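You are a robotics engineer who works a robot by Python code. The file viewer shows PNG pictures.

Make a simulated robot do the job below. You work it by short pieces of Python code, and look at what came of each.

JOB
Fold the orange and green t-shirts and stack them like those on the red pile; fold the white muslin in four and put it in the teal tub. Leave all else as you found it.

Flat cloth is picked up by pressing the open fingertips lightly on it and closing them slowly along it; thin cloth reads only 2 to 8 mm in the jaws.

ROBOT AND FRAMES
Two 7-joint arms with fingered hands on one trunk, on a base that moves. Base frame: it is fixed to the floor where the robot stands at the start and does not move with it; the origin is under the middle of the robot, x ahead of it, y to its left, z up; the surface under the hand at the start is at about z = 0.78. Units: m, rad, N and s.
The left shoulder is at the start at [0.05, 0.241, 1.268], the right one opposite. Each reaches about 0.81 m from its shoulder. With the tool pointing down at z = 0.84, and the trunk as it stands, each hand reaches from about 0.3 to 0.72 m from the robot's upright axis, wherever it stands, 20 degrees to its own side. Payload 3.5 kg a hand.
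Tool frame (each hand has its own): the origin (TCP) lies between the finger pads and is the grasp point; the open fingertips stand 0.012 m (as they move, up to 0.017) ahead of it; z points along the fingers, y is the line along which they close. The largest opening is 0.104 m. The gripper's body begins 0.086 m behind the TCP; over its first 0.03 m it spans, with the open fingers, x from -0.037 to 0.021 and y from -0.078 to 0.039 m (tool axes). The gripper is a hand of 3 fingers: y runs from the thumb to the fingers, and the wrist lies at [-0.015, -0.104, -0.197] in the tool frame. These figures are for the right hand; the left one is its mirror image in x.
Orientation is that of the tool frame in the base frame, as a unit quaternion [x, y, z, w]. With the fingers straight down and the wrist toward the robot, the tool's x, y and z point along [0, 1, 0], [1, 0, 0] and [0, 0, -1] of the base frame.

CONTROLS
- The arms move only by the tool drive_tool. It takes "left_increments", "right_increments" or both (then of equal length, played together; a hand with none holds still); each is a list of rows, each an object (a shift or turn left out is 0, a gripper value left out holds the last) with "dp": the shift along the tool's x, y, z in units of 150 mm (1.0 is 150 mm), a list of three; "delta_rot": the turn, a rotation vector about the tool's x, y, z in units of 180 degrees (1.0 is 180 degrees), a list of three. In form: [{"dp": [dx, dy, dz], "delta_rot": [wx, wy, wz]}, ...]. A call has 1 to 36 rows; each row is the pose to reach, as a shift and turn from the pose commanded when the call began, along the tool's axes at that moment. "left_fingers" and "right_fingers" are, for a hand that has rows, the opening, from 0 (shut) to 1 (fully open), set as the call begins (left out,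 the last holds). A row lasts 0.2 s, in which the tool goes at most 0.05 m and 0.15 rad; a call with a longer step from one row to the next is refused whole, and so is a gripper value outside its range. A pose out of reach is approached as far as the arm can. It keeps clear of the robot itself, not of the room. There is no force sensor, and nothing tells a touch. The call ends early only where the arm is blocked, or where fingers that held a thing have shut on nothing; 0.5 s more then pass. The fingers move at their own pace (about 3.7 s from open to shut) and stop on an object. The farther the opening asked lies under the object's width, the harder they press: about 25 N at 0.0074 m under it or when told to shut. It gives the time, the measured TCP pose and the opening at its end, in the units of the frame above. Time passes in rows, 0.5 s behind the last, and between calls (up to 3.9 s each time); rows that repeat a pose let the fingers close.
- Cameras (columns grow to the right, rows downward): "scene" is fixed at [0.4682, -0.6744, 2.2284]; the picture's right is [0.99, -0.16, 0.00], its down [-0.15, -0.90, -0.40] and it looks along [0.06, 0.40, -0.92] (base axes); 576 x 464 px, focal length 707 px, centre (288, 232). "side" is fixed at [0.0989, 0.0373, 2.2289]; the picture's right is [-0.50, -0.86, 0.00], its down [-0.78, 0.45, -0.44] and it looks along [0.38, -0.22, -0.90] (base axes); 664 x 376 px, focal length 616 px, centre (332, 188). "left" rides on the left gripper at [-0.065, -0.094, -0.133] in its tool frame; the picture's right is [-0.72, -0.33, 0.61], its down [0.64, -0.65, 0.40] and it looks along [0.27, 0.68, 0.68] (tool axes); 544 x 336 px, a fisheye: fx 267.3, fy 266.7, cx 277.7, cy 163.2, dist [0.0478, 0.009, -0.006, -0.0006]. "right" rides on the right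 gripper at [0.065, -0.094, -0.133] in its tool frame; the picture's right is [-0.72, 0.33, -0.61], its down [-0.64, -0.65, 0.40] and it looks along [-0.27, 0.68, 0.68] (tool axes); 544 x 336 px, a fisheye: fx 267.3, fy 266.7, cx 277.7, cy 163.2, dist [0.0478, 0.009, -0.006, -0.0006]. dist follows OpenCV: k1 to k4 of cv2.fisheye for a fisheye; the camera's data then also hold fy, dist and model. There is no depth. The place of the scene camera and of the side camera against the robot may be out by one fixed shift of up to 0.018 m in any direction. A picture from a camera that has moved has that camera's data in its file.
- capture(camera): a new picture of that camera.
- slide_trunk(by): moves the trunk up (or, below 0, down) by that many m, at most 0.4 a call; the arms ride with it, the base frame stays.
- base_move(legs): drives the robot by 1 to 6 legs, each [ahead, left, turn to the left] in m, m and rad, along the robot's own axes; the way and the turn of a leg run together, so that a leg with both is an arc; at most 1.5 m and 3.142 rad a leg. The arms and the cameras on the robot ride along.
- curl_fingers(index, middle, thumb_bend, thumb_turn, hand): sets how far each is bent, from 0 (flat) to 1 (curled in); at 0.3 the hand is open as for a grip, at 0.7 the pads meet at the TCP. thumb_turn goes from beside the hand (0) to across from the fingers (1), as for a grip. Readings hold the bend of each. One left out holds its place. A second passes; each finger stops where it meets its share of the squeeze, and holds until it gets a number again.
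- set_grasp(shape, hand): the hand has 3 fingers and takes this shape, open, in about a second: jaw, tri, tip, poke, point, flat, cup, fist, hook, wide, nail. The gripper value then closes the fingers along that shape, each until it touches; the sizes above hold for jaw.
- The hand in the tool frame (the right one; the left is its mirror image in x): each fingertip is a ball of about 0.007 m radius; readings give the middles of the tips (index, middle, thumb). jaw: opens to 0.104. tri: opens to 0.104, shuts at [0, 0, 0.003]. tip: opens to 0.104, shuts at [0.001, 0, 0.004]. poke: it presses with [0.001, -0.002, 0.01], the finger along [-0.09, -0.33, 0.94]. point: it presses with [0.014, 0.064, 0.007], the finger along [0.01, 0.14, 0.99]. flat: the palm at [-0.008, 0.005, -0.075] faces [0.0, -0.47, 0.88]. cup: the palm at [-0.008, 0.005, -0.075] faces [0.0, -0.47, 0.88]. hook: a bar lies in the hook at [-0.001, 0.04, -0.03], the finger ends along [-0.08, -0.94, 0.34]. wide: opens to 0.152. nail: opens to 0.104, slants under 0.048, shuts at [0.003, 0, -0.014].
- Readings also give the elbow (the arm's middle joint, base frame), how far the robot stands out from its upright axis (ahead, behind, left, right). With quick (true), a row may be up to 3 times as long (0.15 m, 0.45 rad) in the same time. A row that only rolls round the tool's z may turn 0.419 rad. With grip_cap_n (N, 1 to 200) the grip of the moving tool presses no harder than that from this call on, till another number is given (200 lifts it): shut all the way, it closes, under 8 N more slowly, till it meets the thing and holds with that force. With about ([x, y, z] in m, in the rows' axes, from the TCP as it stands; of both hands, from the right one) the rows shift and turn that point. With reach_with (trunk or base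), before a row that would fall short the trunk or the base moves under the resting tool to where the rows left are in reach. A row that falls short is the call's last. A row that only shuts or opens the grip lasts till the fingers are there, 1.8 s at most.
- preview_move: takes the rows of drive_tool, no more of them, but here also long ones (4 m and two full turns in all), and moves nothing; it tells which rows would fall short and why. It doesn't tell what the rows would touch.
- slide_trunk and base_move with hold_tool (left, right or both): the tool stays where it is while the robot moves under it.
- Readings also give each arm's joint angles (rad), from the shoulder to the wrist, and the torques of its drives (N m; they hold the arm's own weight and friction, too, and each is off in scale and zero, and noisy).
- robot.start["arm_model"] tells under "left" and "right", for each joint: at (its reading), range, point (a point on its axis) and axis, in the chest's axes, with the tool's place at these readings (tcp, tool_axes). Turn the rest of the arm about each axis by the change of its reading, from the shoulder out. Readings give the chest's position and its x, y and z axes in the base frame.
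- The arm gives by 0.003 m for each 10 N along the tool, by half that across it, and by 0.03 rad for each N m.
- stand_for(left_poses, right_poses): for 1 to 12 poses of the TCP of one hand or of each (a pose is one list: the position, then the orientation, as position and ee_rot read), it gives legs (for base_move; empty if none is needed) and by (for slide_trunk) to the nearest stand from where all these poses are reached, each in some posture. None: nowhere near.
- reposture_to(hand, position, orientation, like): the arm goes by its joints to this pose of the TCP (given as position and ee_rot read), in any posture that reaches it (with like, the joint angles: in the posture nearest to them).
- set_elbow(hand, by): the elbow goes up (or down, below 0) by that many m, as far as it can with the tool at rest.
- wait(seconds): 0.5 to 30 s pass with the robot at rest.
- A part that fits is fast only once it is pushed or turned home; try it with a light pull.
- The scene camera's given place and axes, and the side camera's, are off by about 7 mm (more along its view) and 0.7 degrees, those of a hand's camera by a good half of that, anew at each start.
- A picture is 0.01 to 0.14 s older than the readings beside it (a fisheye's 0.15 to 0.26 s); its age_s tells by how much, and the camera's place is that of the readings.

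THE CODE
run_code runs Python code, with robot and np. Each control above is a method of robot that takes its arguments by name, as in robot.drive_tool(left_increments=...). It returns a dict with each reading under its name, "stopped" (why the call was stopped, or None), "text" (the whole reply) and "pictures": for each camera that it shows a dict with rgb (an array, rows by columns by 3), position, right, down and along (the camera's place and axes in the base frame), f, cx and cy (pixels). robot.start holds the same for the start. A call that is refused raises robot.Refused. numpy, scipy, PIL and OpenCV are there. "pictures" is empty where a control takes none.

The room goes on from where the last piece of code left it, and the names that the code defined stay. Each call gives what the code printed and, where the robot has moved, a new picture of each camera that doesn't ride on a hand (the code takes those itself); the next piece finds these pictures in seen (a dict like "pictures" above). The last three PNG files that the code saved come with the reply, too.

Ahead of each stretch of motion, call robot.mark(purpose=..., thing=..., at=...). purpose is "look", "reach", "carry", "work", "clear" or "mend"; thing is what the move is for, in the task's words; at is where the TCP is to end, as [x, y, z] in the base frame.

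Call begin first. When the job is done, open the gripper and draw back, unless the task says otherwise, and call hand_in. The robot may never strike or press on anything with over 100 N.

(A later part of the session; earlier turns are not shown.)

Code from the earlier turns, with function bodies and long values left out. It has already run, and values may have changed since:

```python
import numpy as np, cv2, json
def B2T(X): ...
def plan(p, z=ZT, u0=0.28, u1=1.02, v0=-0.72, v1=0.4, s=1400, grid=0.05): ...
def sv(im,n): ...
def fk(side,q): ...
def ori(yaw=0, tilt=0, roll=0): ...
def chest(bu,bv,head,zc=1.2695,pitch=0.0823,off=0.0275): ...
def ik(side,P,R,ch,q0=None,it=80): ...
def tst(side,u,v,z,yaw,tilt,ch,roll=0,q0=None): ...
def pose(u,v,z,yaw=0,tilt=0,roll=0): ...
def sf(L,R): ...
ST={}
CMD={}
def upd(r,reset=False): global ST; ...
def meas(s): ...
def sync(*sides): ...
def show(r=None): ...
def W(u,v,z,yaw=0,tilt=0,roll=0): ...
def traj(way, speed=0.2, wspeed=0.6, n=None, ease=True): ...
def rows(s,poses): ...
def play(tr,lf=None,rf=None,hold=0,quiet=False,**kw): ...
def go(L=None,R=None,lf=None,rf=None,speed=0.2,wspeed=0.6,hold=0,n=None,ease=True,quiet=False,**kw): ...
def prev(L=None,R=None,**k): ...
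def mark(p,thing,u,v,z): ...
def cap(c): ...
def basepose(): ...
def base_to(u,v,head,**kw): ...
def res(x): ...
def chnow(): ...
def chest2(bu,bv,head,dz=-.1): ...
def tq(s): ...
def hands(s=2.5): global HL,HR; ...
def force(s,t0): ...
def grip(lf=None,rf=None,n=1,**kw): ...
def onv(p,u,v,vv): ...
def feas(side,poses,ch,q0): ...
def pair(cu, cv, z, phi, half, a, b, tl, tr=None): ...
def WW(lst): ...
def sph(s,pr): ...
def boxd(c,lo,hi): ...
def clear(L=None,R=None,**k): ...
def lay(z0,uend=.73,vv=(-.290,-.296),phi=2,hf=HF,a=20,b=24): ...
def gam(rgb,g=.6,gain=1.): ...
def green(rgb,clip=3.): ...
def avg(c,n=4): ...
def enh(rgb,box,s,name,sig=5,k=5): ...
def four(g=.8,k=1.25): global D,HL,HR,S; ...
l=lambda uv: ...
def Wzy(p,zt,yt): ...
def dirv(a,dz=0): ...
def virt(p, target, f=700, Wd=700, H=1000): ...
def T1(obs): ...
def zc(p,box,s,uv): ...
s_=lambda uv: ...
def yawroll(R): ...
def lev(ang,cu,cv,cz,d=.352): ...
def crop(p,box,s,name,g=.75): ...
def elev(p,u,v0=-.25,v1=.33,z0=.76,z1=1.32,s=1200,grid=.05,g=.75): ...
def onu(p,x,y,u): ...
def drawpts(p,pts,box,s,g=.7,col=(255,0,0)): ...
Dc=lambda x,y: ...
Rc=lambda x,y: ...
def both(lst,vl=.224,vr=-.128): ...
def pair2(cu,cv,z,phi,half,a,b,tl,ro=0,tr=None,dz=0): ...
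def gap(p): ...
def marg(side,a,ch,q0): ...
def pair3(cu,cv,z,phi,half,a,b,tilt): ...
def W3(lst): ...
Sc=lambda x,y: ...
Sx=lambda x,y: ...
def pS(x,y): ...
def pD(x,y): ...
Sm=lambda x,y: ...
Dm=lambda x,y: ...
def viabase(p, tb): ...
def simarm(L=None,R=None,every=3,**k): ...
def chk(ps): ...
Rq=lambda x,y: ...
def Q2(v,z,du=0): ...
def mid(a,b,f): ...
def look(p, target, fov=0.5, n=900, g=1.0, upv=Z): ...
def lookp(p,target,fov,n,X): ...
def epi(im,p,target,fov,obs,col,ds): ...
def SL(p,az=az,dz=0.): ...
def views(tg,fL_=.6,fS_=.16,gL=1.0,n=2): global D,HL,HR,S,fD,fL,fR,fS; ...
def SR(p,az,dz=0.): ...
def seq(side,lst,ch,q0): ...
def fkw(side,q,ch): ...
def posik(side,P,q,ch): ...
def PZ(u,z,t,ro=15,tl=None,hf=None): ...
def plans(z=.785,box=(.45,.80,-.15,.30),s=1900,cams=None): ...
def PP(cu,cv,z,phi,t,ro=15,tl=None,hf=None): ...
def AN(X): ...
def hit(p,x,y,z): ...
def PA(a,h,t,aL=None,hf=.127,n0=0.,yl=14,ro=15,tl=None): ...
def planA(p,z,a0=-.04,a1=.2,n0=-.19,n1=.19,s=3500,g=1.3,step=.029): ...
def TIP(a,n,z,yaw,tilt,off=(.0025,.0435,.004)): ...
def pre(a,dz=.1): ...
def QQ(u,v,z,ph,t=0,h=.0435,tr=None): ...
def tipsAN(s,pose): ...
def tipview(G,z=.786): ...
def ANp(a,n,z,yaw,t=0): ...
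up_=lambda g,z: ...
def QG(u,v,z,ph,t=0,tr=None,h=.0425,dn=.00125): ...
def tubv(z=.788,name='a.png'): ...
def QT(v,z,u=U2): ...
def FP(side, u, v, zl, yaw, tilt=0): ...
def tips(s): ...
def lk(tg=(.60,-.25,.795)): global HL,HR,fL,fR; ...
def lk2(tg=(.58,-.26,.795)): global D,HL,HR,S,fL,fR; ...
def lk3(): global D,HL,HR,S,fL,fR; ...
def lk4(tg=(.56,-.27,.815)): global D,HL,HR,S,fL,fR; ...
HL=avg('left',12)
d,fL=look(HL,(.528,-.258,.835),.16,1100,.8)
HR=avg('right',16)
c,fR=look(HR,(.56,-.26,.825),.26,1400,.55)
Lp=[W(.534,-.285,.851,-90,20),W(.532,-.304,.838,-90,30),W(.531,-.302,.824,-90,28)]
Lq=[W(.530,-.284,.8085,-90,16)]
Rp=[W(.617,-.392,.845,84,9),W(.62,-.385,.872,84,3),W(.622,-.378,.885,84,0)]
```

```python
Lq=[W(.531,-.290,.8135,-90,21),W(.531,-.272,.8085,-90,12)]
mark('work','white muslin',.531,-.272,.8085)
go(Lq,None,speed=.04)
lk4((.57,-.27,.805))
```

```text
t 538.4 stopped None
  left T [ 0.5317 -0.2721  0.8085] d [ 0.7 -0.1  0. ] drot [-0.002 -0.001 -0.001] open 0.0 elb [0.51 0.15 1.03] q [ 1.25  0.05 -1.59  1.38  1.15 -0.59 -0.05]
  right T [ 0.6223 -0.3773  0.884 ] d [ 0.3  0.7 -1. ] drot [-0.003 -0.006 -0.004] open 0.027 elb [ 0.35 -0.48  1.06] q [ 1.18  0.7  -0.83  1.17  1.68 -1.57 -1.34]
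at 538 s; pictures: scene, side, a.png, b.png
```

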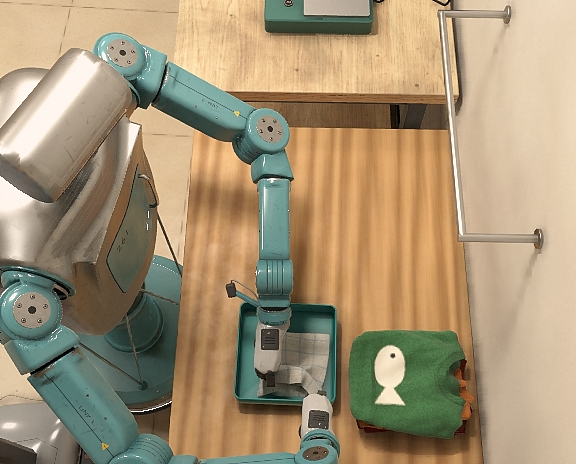

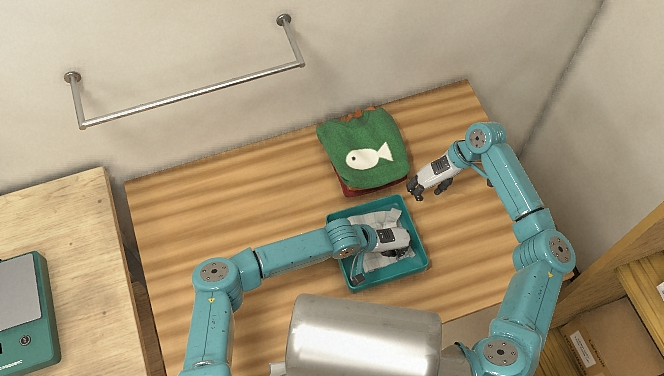

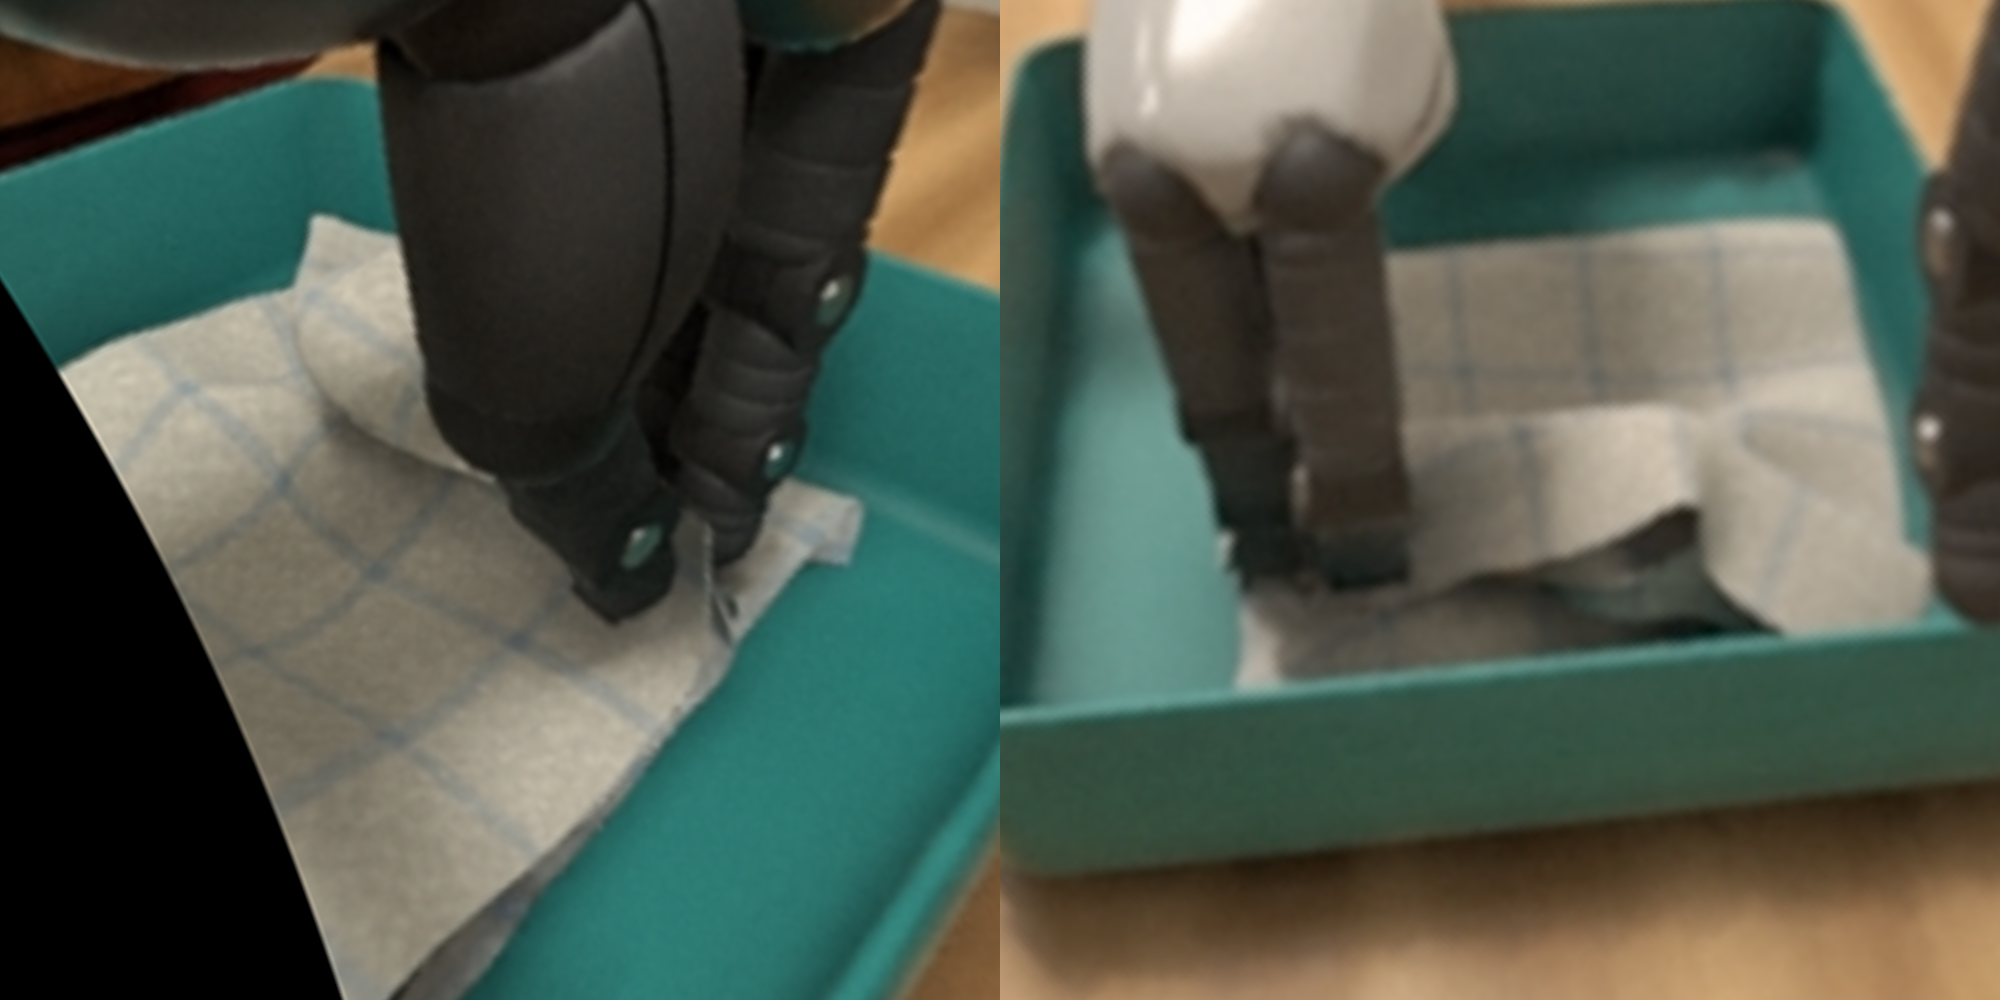

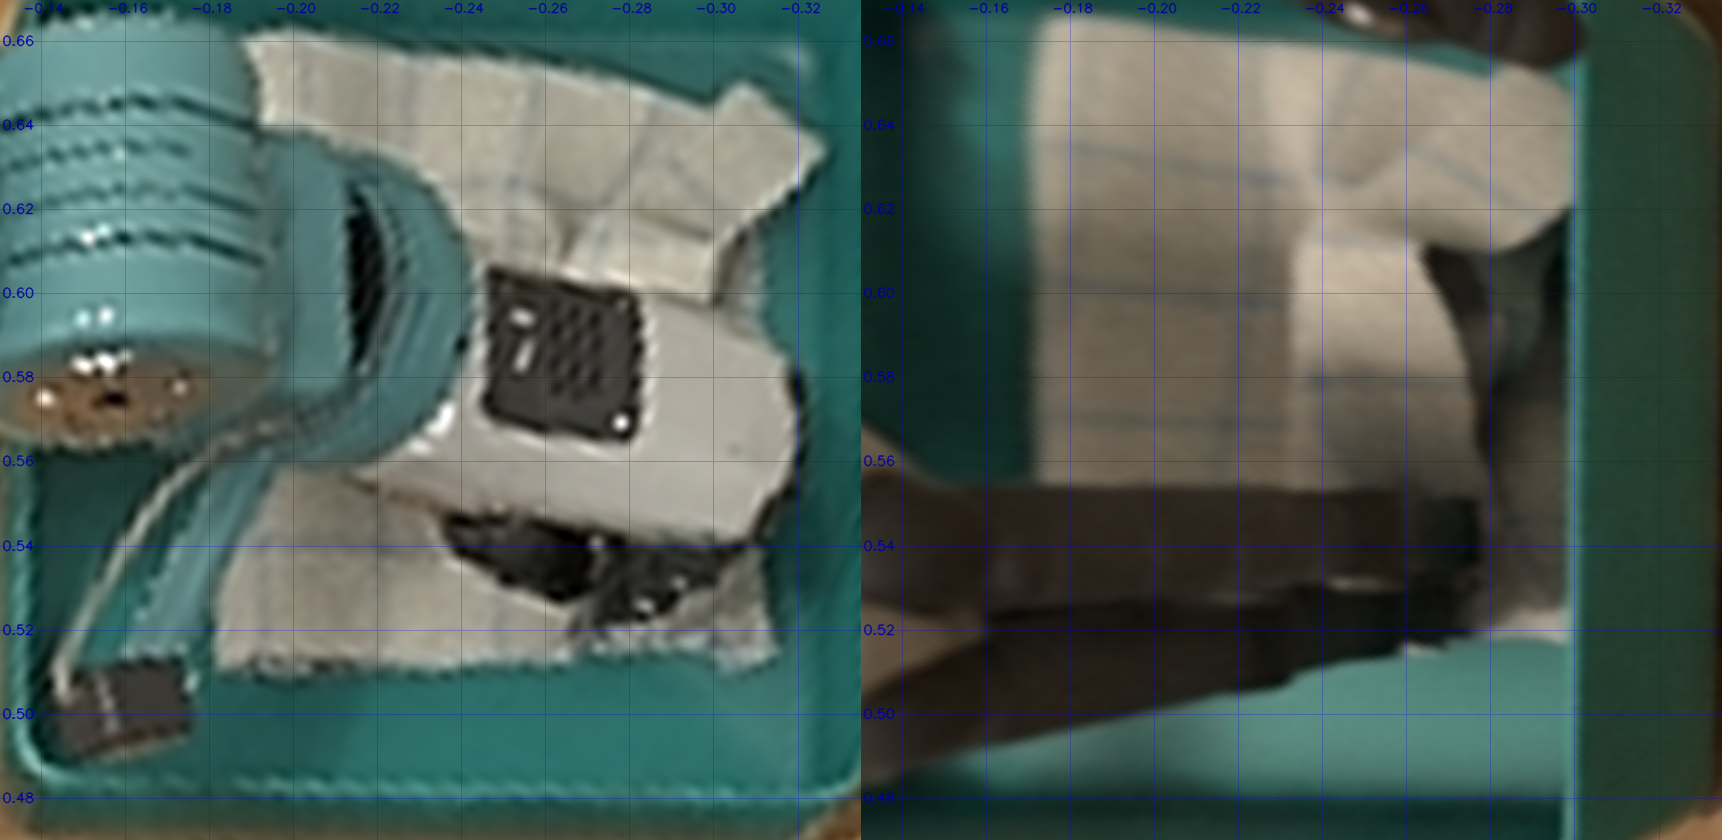

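```python
go([W(.529,-.282,.8095,-90,17)],None,speed=.03,quiet=True)
mark('clear','white muslin',.55,-.16,.875)
go([W(.529,-.281,.8105,-90,17)],None,lf=.22,n=4,ease=False,quiet=True)
go([W(.530,-.277,.84,-90,12),W(.54,-.22,.875,-88,3),W(.555,-.15,.878,-86,0)],[W(.62,-.37,.885,84),W(.615,-.35,.887,83),W(.612,-.335,.888,82)],speed=.11)
HR=avg('right',10);HL=avg('left',6);D=avg('side',4);S=avg('scene',2)
c,fR=look(HR,(.58,-.26,.80),.38,1000,.8);d,fL=look(HL,(.57,-.25,.80),.42,1000,1.);sv(np.hstack([d,c]),'a.png')
sv(np.hstack([plan(p,.793,.47,.68,-.335,-.13,s=4200,grid=.02) for p in(D,HR)]),'b.png')
```

```text
t 543.2 stopped None
  left T [ 0.5554 -0.1505  0.8781] d [ 0.4 -0.5  0.1] drot [-0.004  0.006 -0.001] open 0.022 elb [0.54 0.23 1.08] q [ 1.44  0.36 -1.53  1.78  1.22 -0.92  0.12]
  right T [ 0.6126 -0.3338  0.8867] d [ 0.6  1.2 -1.3] drot [ 0.001 -0.006 -0.007] open 0.027 elb [ 0.34 -0.48  1.04] q [ 1.12  0.71 -0.83  1.37  1.65 -1.49 -1.15]
at 543 s; pictures: scene, side, a.png, b.png
```

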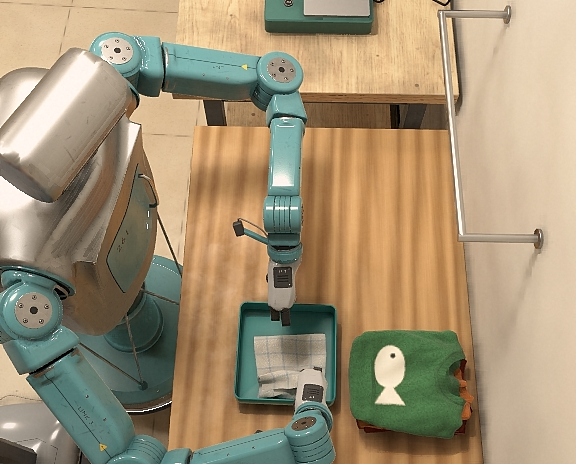

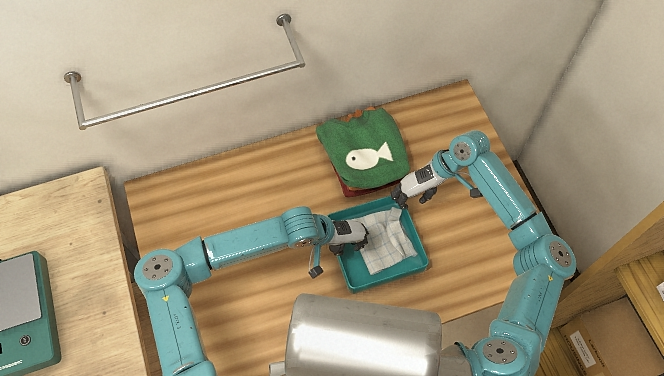

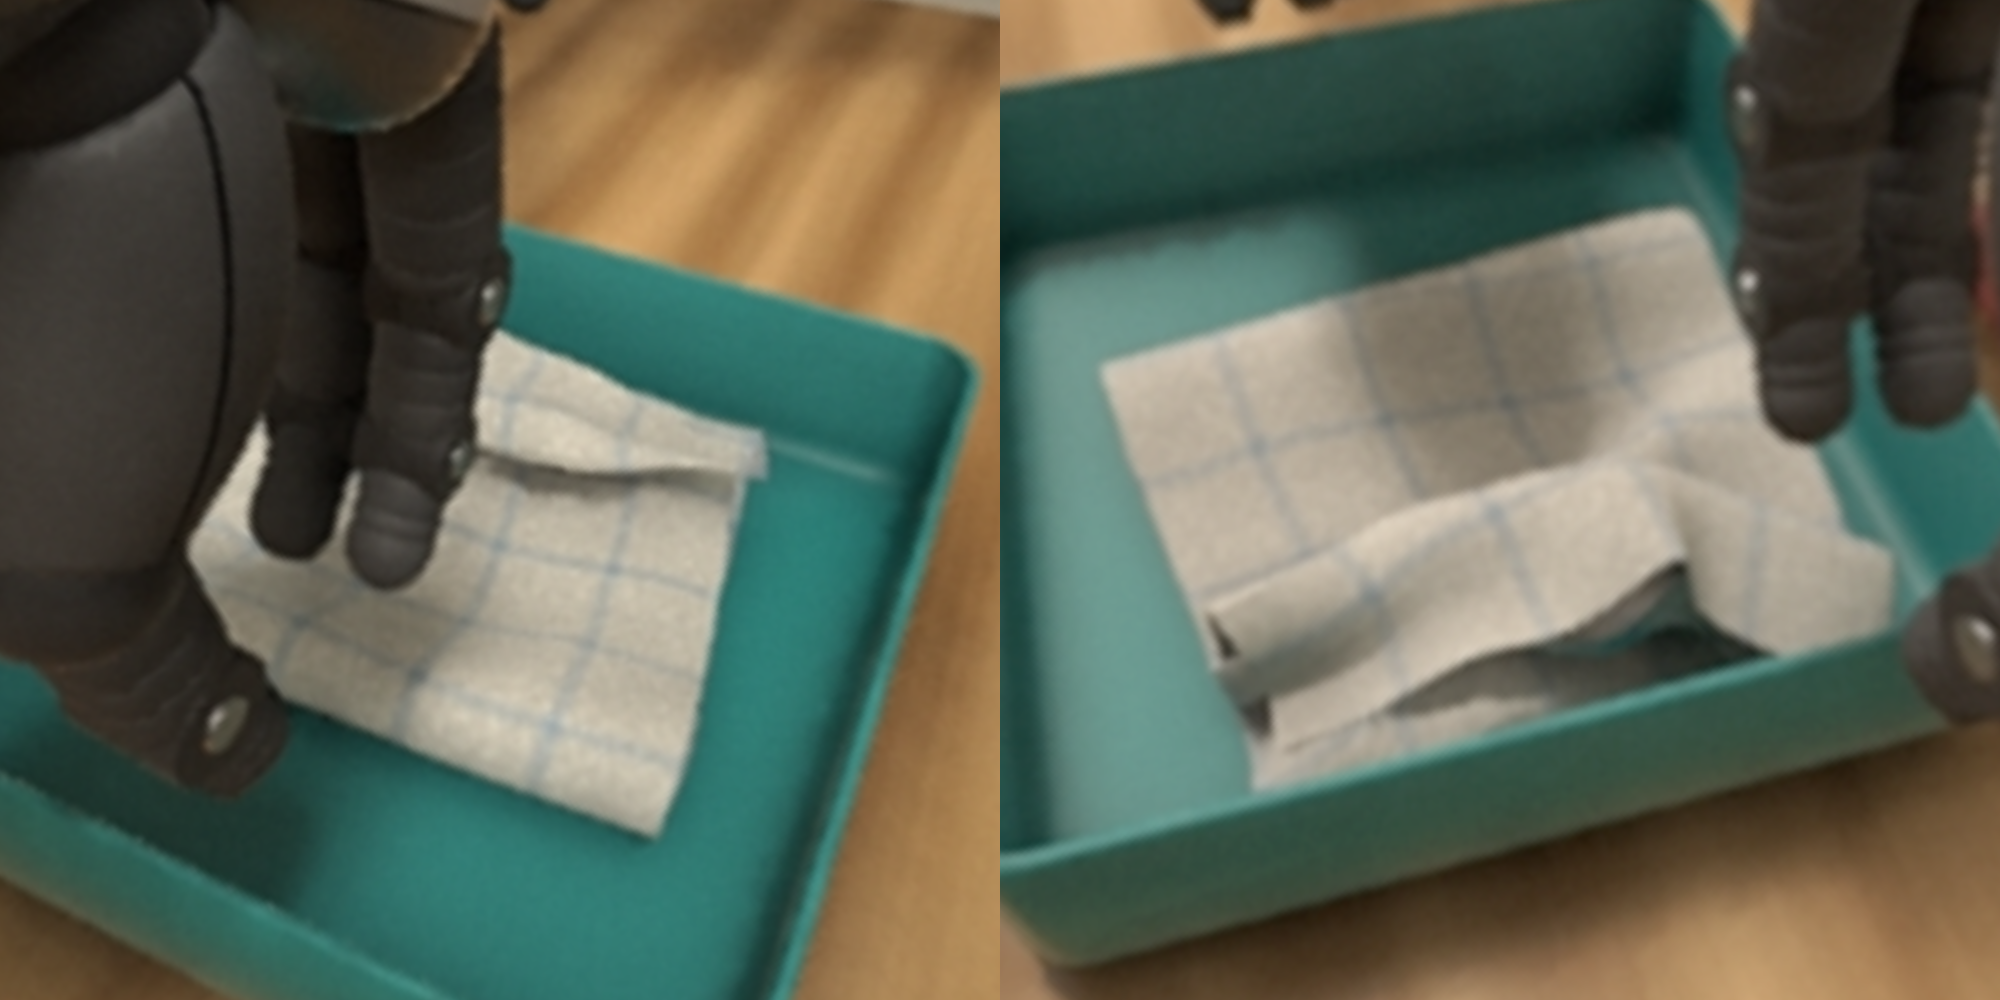

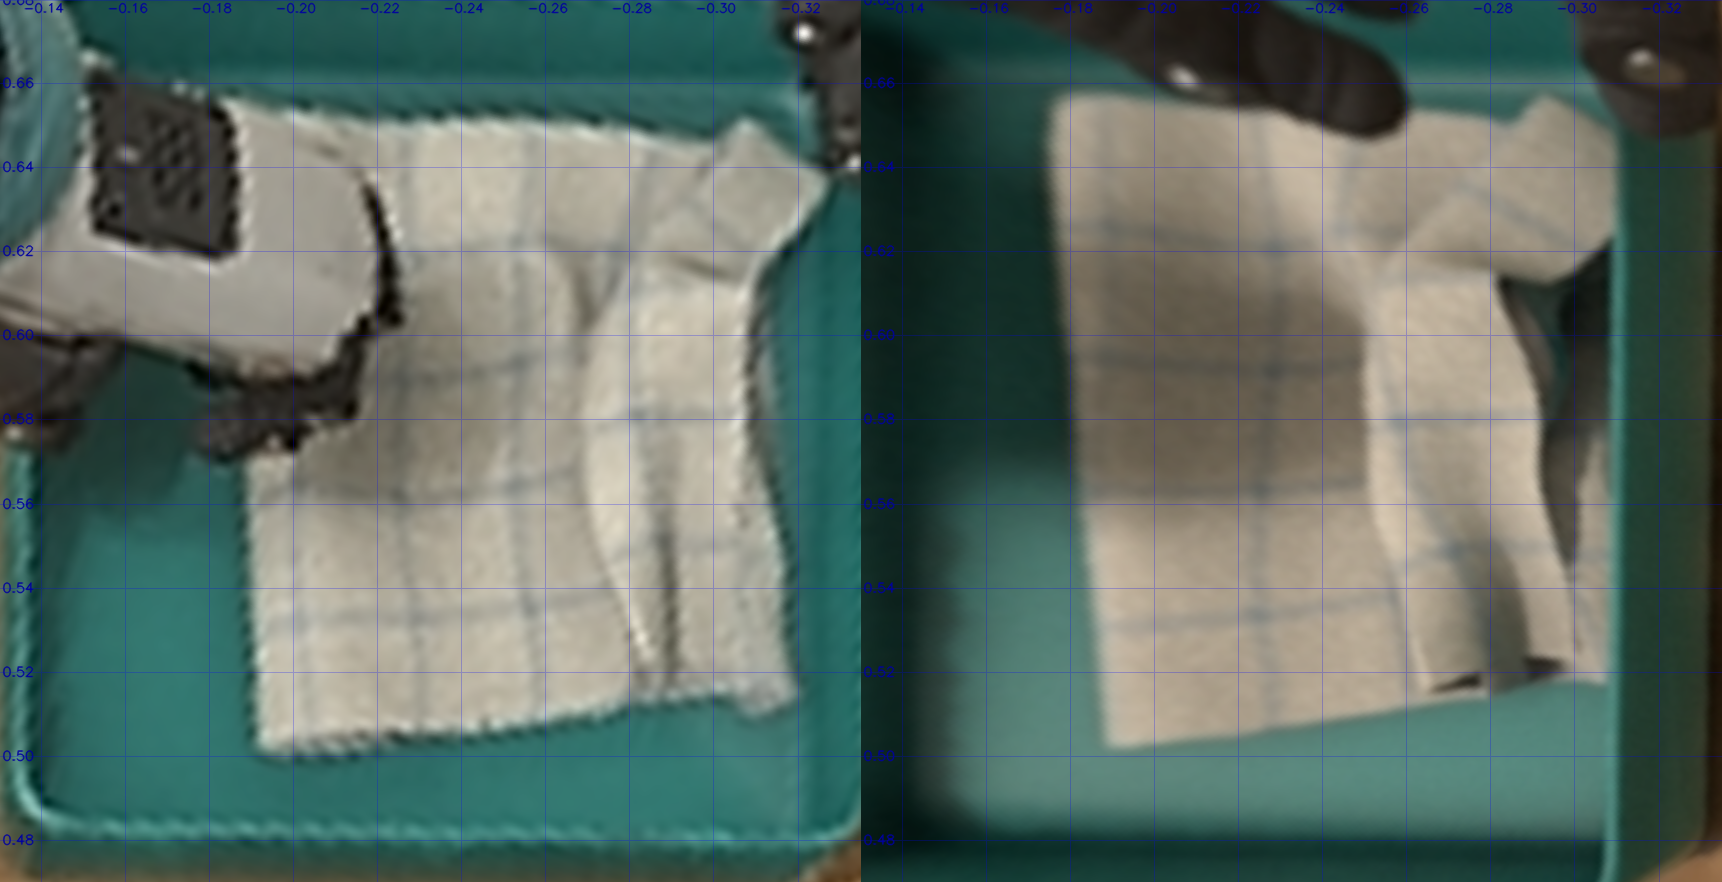

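```python
Lp=[FP('left',.548,-.205,.866,-88),FP('left',.541,-.222,.852,-90)]
Rp=[FP('right',.575,-.298,.868,86),FP('right',.545,-.300,.848,88)]
Lq=[FP('left',.539,-.238,.825,-90),FP('left',.539,-.242,.80,-90),FP('left',.539,-.242,.796,-90)]
Rq=[FP('right',.542,-.301,.825,90),FP('right',.542,-.299,.80,90),FP('right',.542,-.297,.7852,90)]
simarm(Lp+Lq,Rp+Rq,speed=.06,every=6)
mark('work','white muslin',*B2T(Rq[-1][0]))
go(Lp,Rp,lf=1,rf=1,n=11,quiet=True)
r=upd(robot.curl_fingers(thumb_bend=.0,hand='left'));print(ST['left_fingertips'],ST['right_fingertips'])
go(Lq,Rq,speed=[.06,.05,.03])
for s in('left','right'): print(ST[s+'_fingertips'],ST[s+'_joint torques'],ST[s+'_bend'])
print(tips('left').round(4),tips('right').round(4))
lk2((.57,-.26,.80))
```

```text
left 0.0 [ 1.32  0.35 -1.42  1.8   1.18 -1.02  0.04] elb [0.53 0.23 1.05] wr [ 0.55 -0.05  1.07]
left 0.0 [ 1.17  0.23 -1.41  1.62  1.07 -0.97 -0.07] elb [0.51 0.2  1.01] wr [ 0.55 -0.08  1.01]
left 0.0 [ 1.15  0.22 -1.39  1.61  1.06 -0.98 -0.09] elb [0.51 0.2  1.  ] wr [ 0.55 -0.08  1.  ]
right 0.0 [ 1.09  0.95 -0.97  1.56  1.82 -1.39 -1.24] elb [ 0.29 -0.52  1.06] wr [ 0.56 -0.46  1.07]
right 0.0 [ 1.01  0.93 -1.02  1.51  1.8  -1.32 -1.38] elb [ 0.28 -0.52  1.05] wr [ 0.55 -0.46  1.01]
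right 0.0 [ 0.98  0.9  -1.02  1.48  1.78 -1.3  -1.4 ] elb [ 0.28 -0.52  1.04] wr [ 0.55 -0.46  0.99]
[[-0.0056, 0.0589, 0.003], [0.0112, 0.0593, 0.004], [0.0014, -0.0772, -0.0074]] [[0.0058, 0.0564, 0.0034], [-0.0106, 0.0595, 0.0032], [0.0013, -0.06, 0.0011]]
t 549.4 stopped None
  left T [ 0.5371 -0.1832  0.8066] d [ 0.6 -0.2  0.1] drot [-0.003  0.006 -0.004] open 0.1206 elb [0.53 0.2  1.05] q [ 1.32  0.23 -1.62  1.61  1.14 -0.8   0.03]
  right T [ 0.5407 -0.3555  0.7964] d [1.2 0.5 0.7] drot [-0.005 -0.006 -0.   ] open 0.0968 elb [ 0.28 -0.5   1.02] q [ 0.87  0.85 -0.84  1.47  1.69 -1.39 -1.4 ]
[[-0.0056, 0.0589, 0.003], [0.0112, 0.0593, 0.004], [0.001, -0.076, -0.0058]] [13.65, 0.04, 6.03, 2.53, 0.24, 0.65, -0.03] [0.3, 0.3, 0.04, 0.97]
[[0.0058, 0.0564, 0.0034], [-0.0106, 0.0595, 0.0032], [0.0013, -0.06, 0.0011]] [8.78, 4.94, 3.65, 0.97, 0.05, 0.08, -0.1] [0.31, 0.3, 0.34, 0.97]
[[ 0.5318 -0.2421  0.8038]
 [ 0.5486 -0.2424  0.8029]
 [ 0.5378 -0.1072  0.8121]] [[ 0.5349 -0.2991  0.7932]
 [ 0.5513 -0.296   0.7935]
 [ 0.5394 -0.4155  0.795 ]]
at 552 s; pictures: scene, side, a.png, b.png
```

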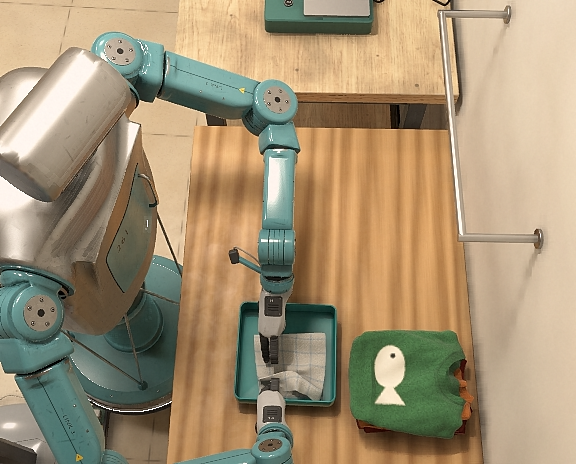

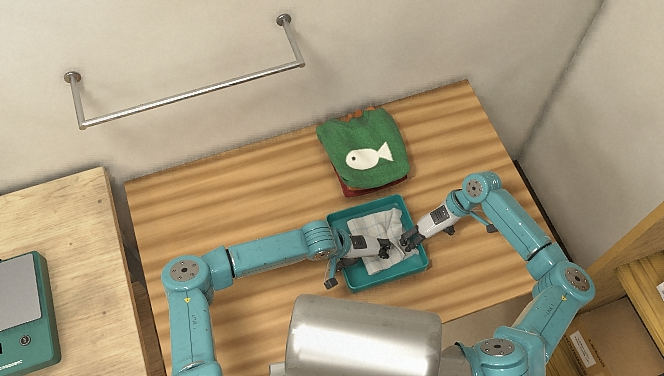

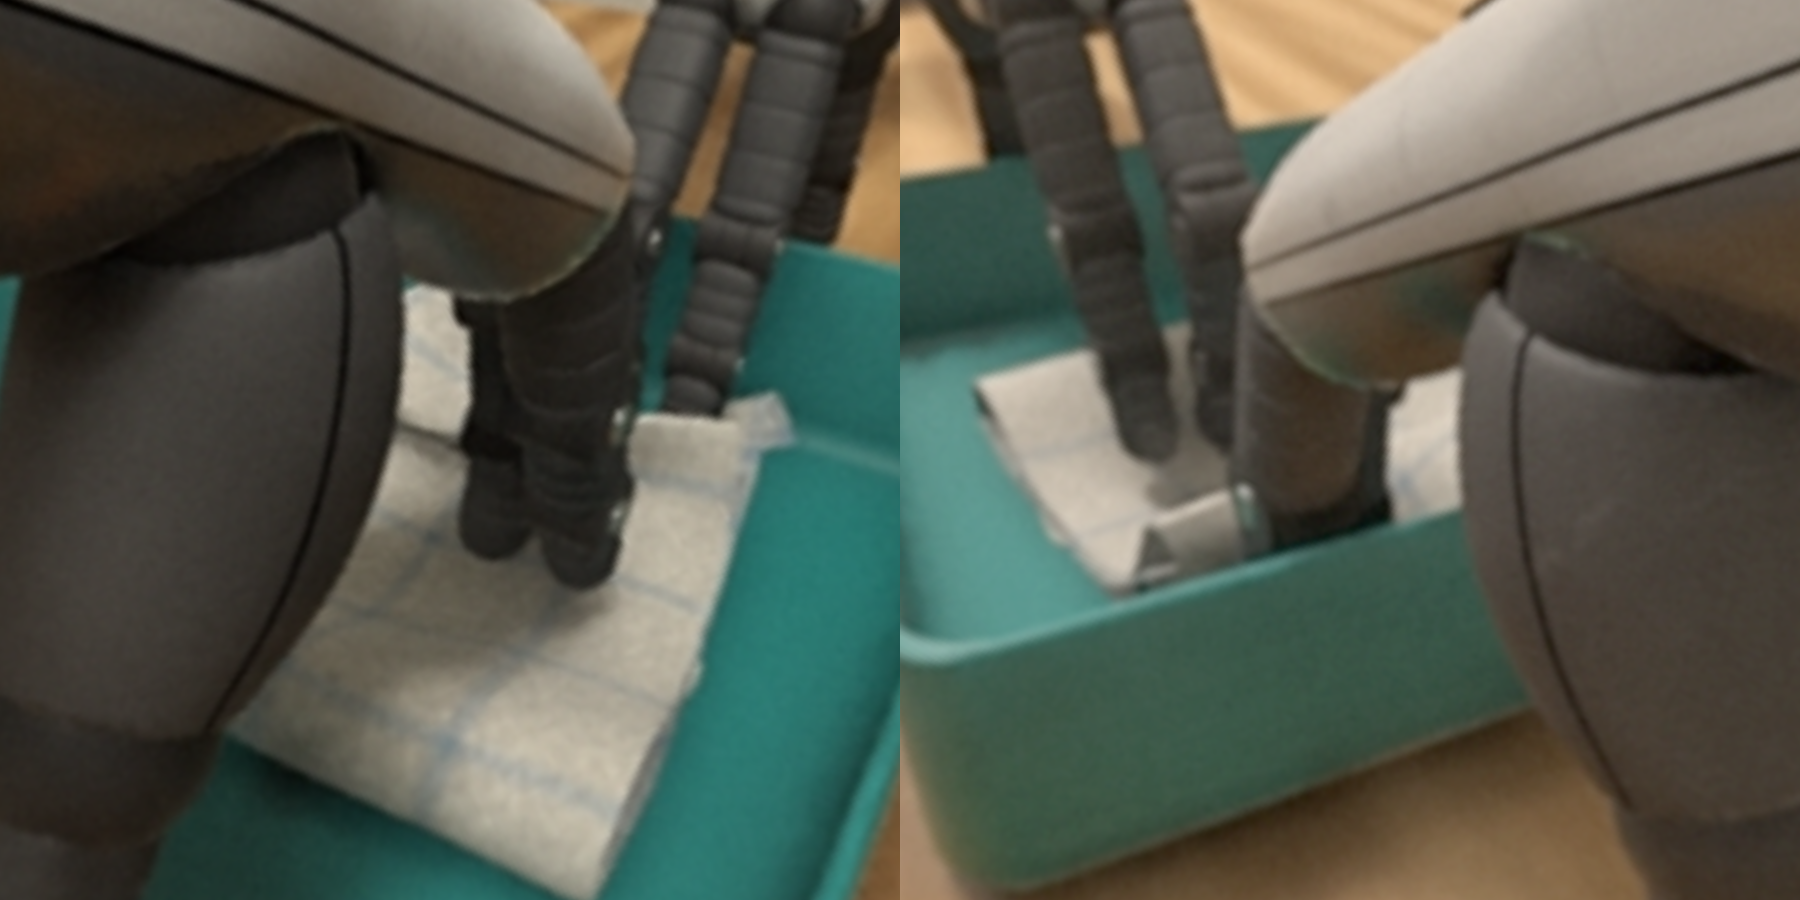

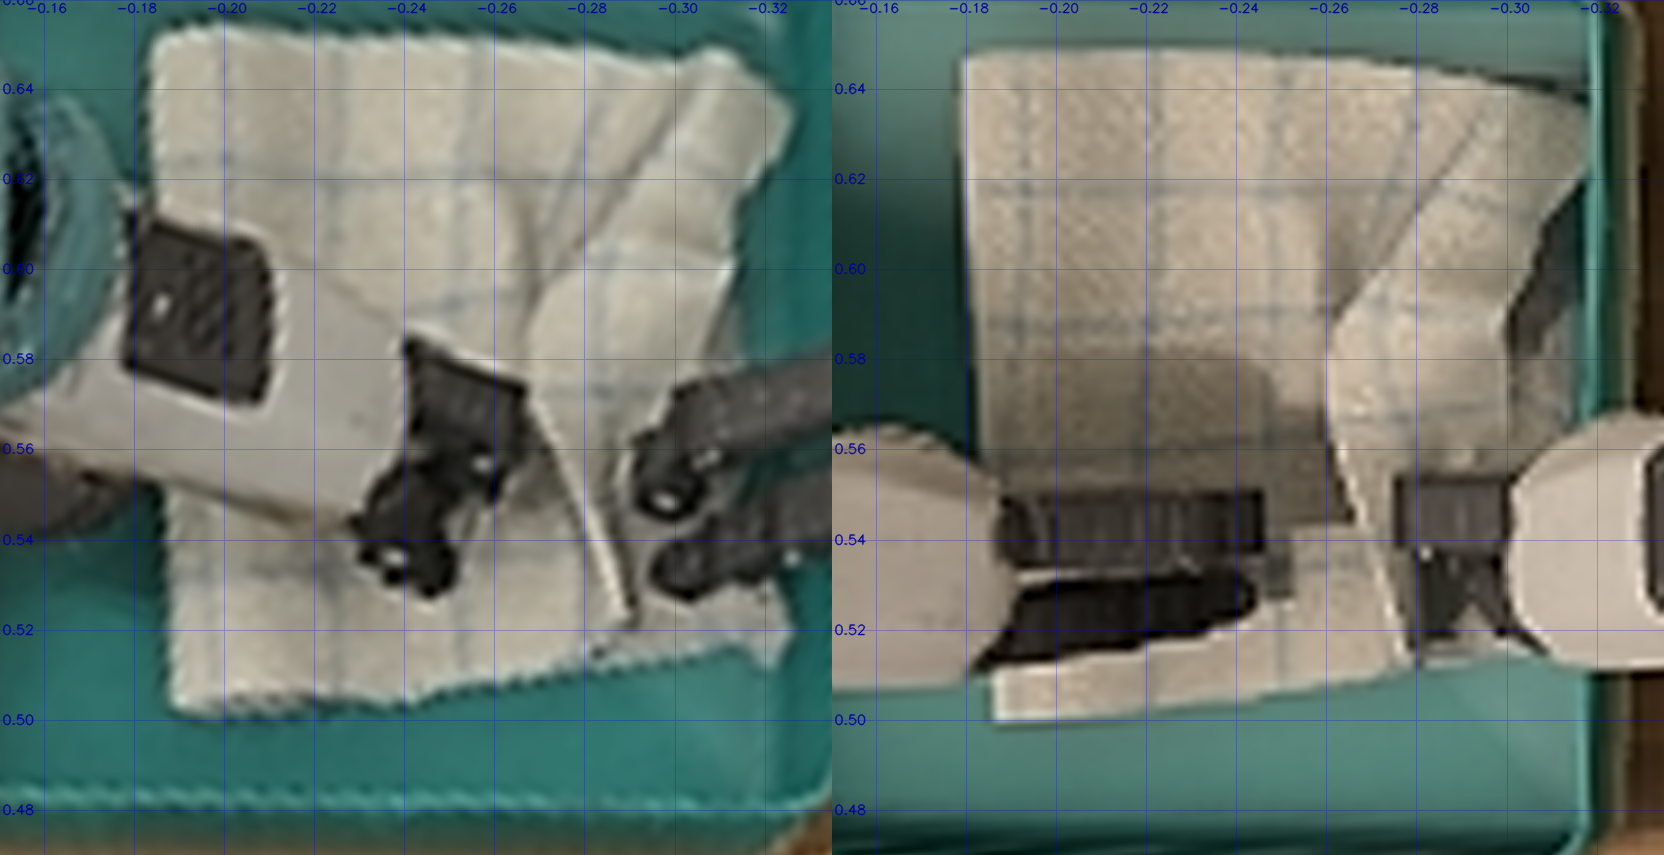

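```python
Lp=[FP('left',.539,-.242,.7852,-90),FP('left',.537,-.20,.7852,-90)]
mark('work','white muslin',*B2T(Lp[-1][0]))
go(Lp,None,speed=[.03,.03])
for s in('left','right'): print(ST[s+'_fingertips'],ST[s+'_joint torques'],ST[s+'_bend'])
print(tips('left').round(4),tips('right').round(4))
lk2((.57,-.25,.80))
```

```text
t 554.3 stopped None
  left T [ 0.5351 -0.1417  0.796 ] d [ 0.6 -0.7  0.3] drot [-0.009  0.007 -0.004] open 0.122 elb [0.52 0.24 1.04] q [ 1.29  0.37 -1.62  1.73  1.11 -0.78  0.02]
  right T [ 0.5407 -0.3546  0.7968] d [1.2 1.4 1.1] drot [-0.009 -0.005 -0.002] open 0.0976 elb [ 0.28 -0.5   1.02] q [ 0.87  0.85 -0.84  1.47  1.69 -1.39 -1.4 ]
[[-0.0056, 0.0589, 0.003], [0.0111, 0.0612, 0.0033], [0.0021, -0.0777, -0.0067]] [12.39, 1.37, 5.02, 2.45, 0.44, 0.02, -0.14] [0.3, 0.29, 0.0, 0.98]
[[0.0058, 0.0564, 0.0034], [-0.0108, 0.0593, 0.004], [0.0013, -0.06, 0.0011]] [9.71, 4.99, 3.21, 1.11, -0.32, -0.04, -0.06] [0.31, 0.3, 0.34, 0.97]
[[ 0.5297 -0.2006  0.7935]
 [ 0.5464 -0.2029  0.7934]
 [ 0.5368 -0.0639  0.802 ]] [[ 0.5348 -0.2982  0.7938]
 [ 0.5514 -0.2953  0.7934]
 [ 0.5396 -0.4146  0.7952]]
at 557 s; pictures: scene, side, a.png, b.png
```

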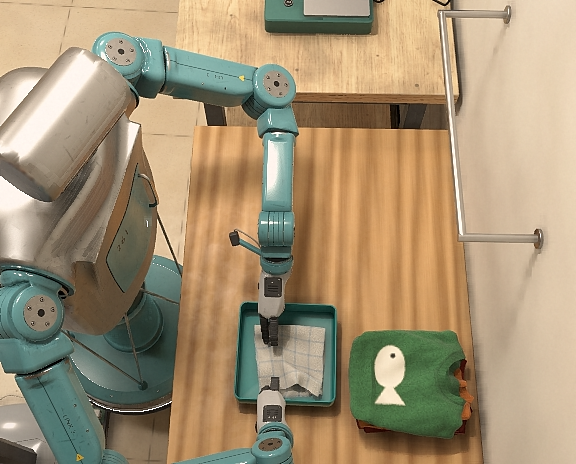

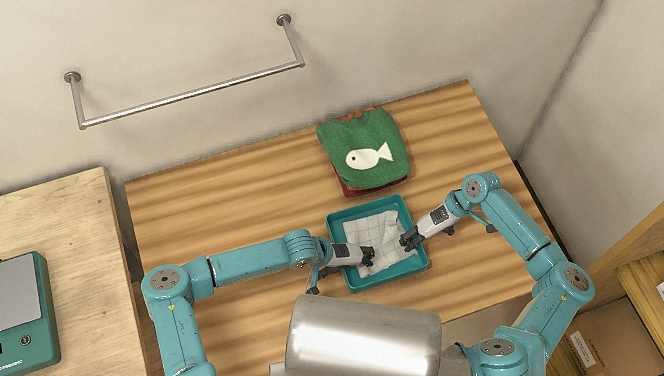

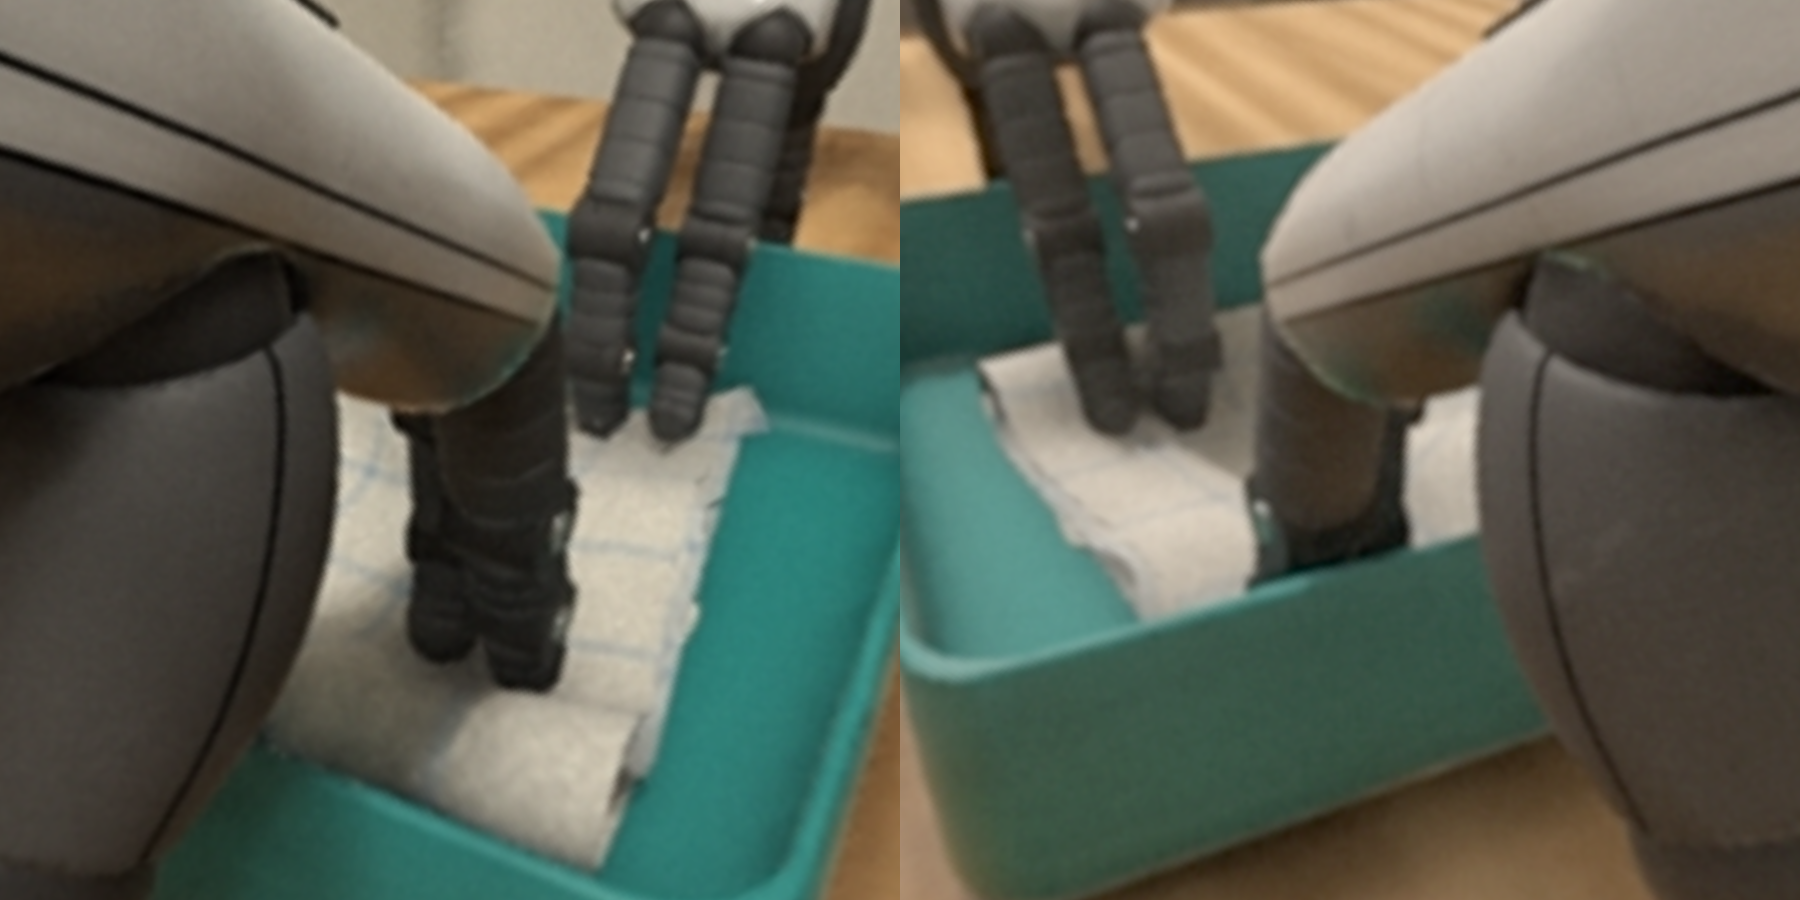

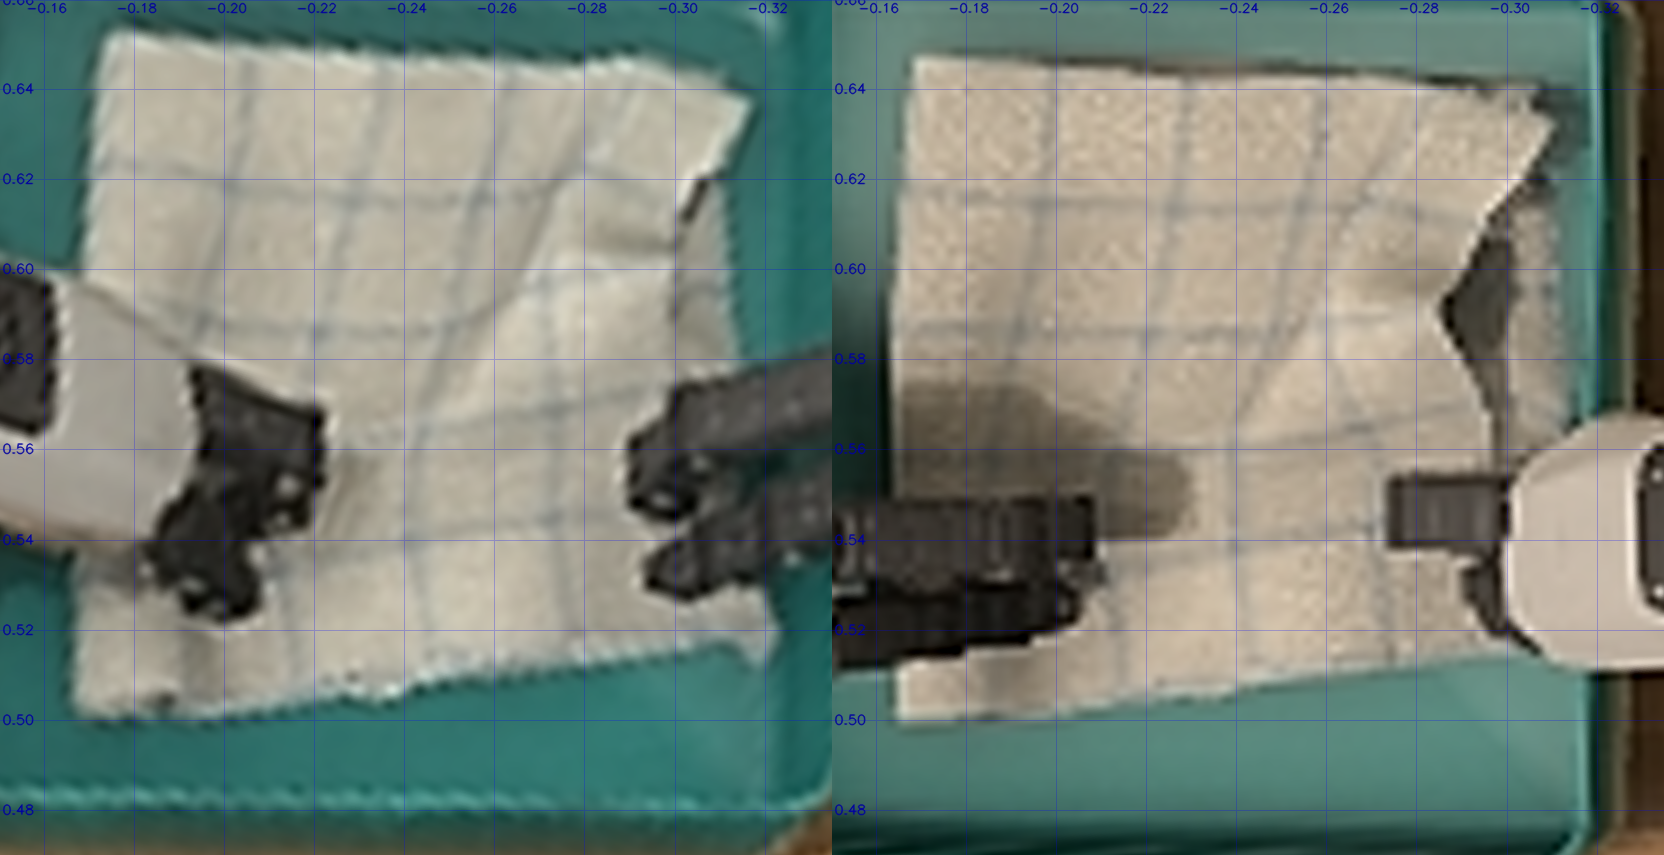

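```python
hold=CMD['right']
Lp=[FP('left',.536,-.183,.7858,-90),FP('left',.536,-.178,.805,-90),FP('left',.538,-.165,.85,-88),W(.545,-.03,.89,-80)]
Rp=[hold,hold,FP('right',.543,-.298,.825,90),FP('right',.575,-.30,.862,84)]
mark('clear','white muslin',.545,-.03,.89)
go(Lp,Rp,speed=[.035,.06,.09,.12])
HR=avg('right',10);HL=avg('left',6);D=avg('side',6);S=avg('scene',4)
c,fR=look(HR,(.58,-.25,.80),.38,1000,.8);d,fL=look(HL,(.56,-.24,.80),.30,1000,1.);sv(np.hstack([d,c]),'a.png')
sv(np.hstack([plan(p,.793,.47,.68,-.335,-.13,s=4200,grid=.02) for p in(D,S)]),'b.png')
```

```text
t 559.7 stopped None
  left T [ 0.546  -0.0297  0.8898] d [ 1.   0.3 -0.2] drot [-0.006  0.004 -0.   ] open 0.122 elb [0.51 0.35 1.1 ] q [ 1.43  0.78 -1.51  2.15  1.19 -0.91  0.18]
  right T [ 0.567  -0.3576  0.8717] d [ 0.6  0.9 -0.8] drot [ 0.003 -0.005 -0.   ] open 0.0972 elb [ 0.3  -0.51  1.04] q [ 1.    0.86 -0.78  1.52  1.7  -1.48 -1.18]
at 564 s; pictures: scene, side, a.png, b.png
```

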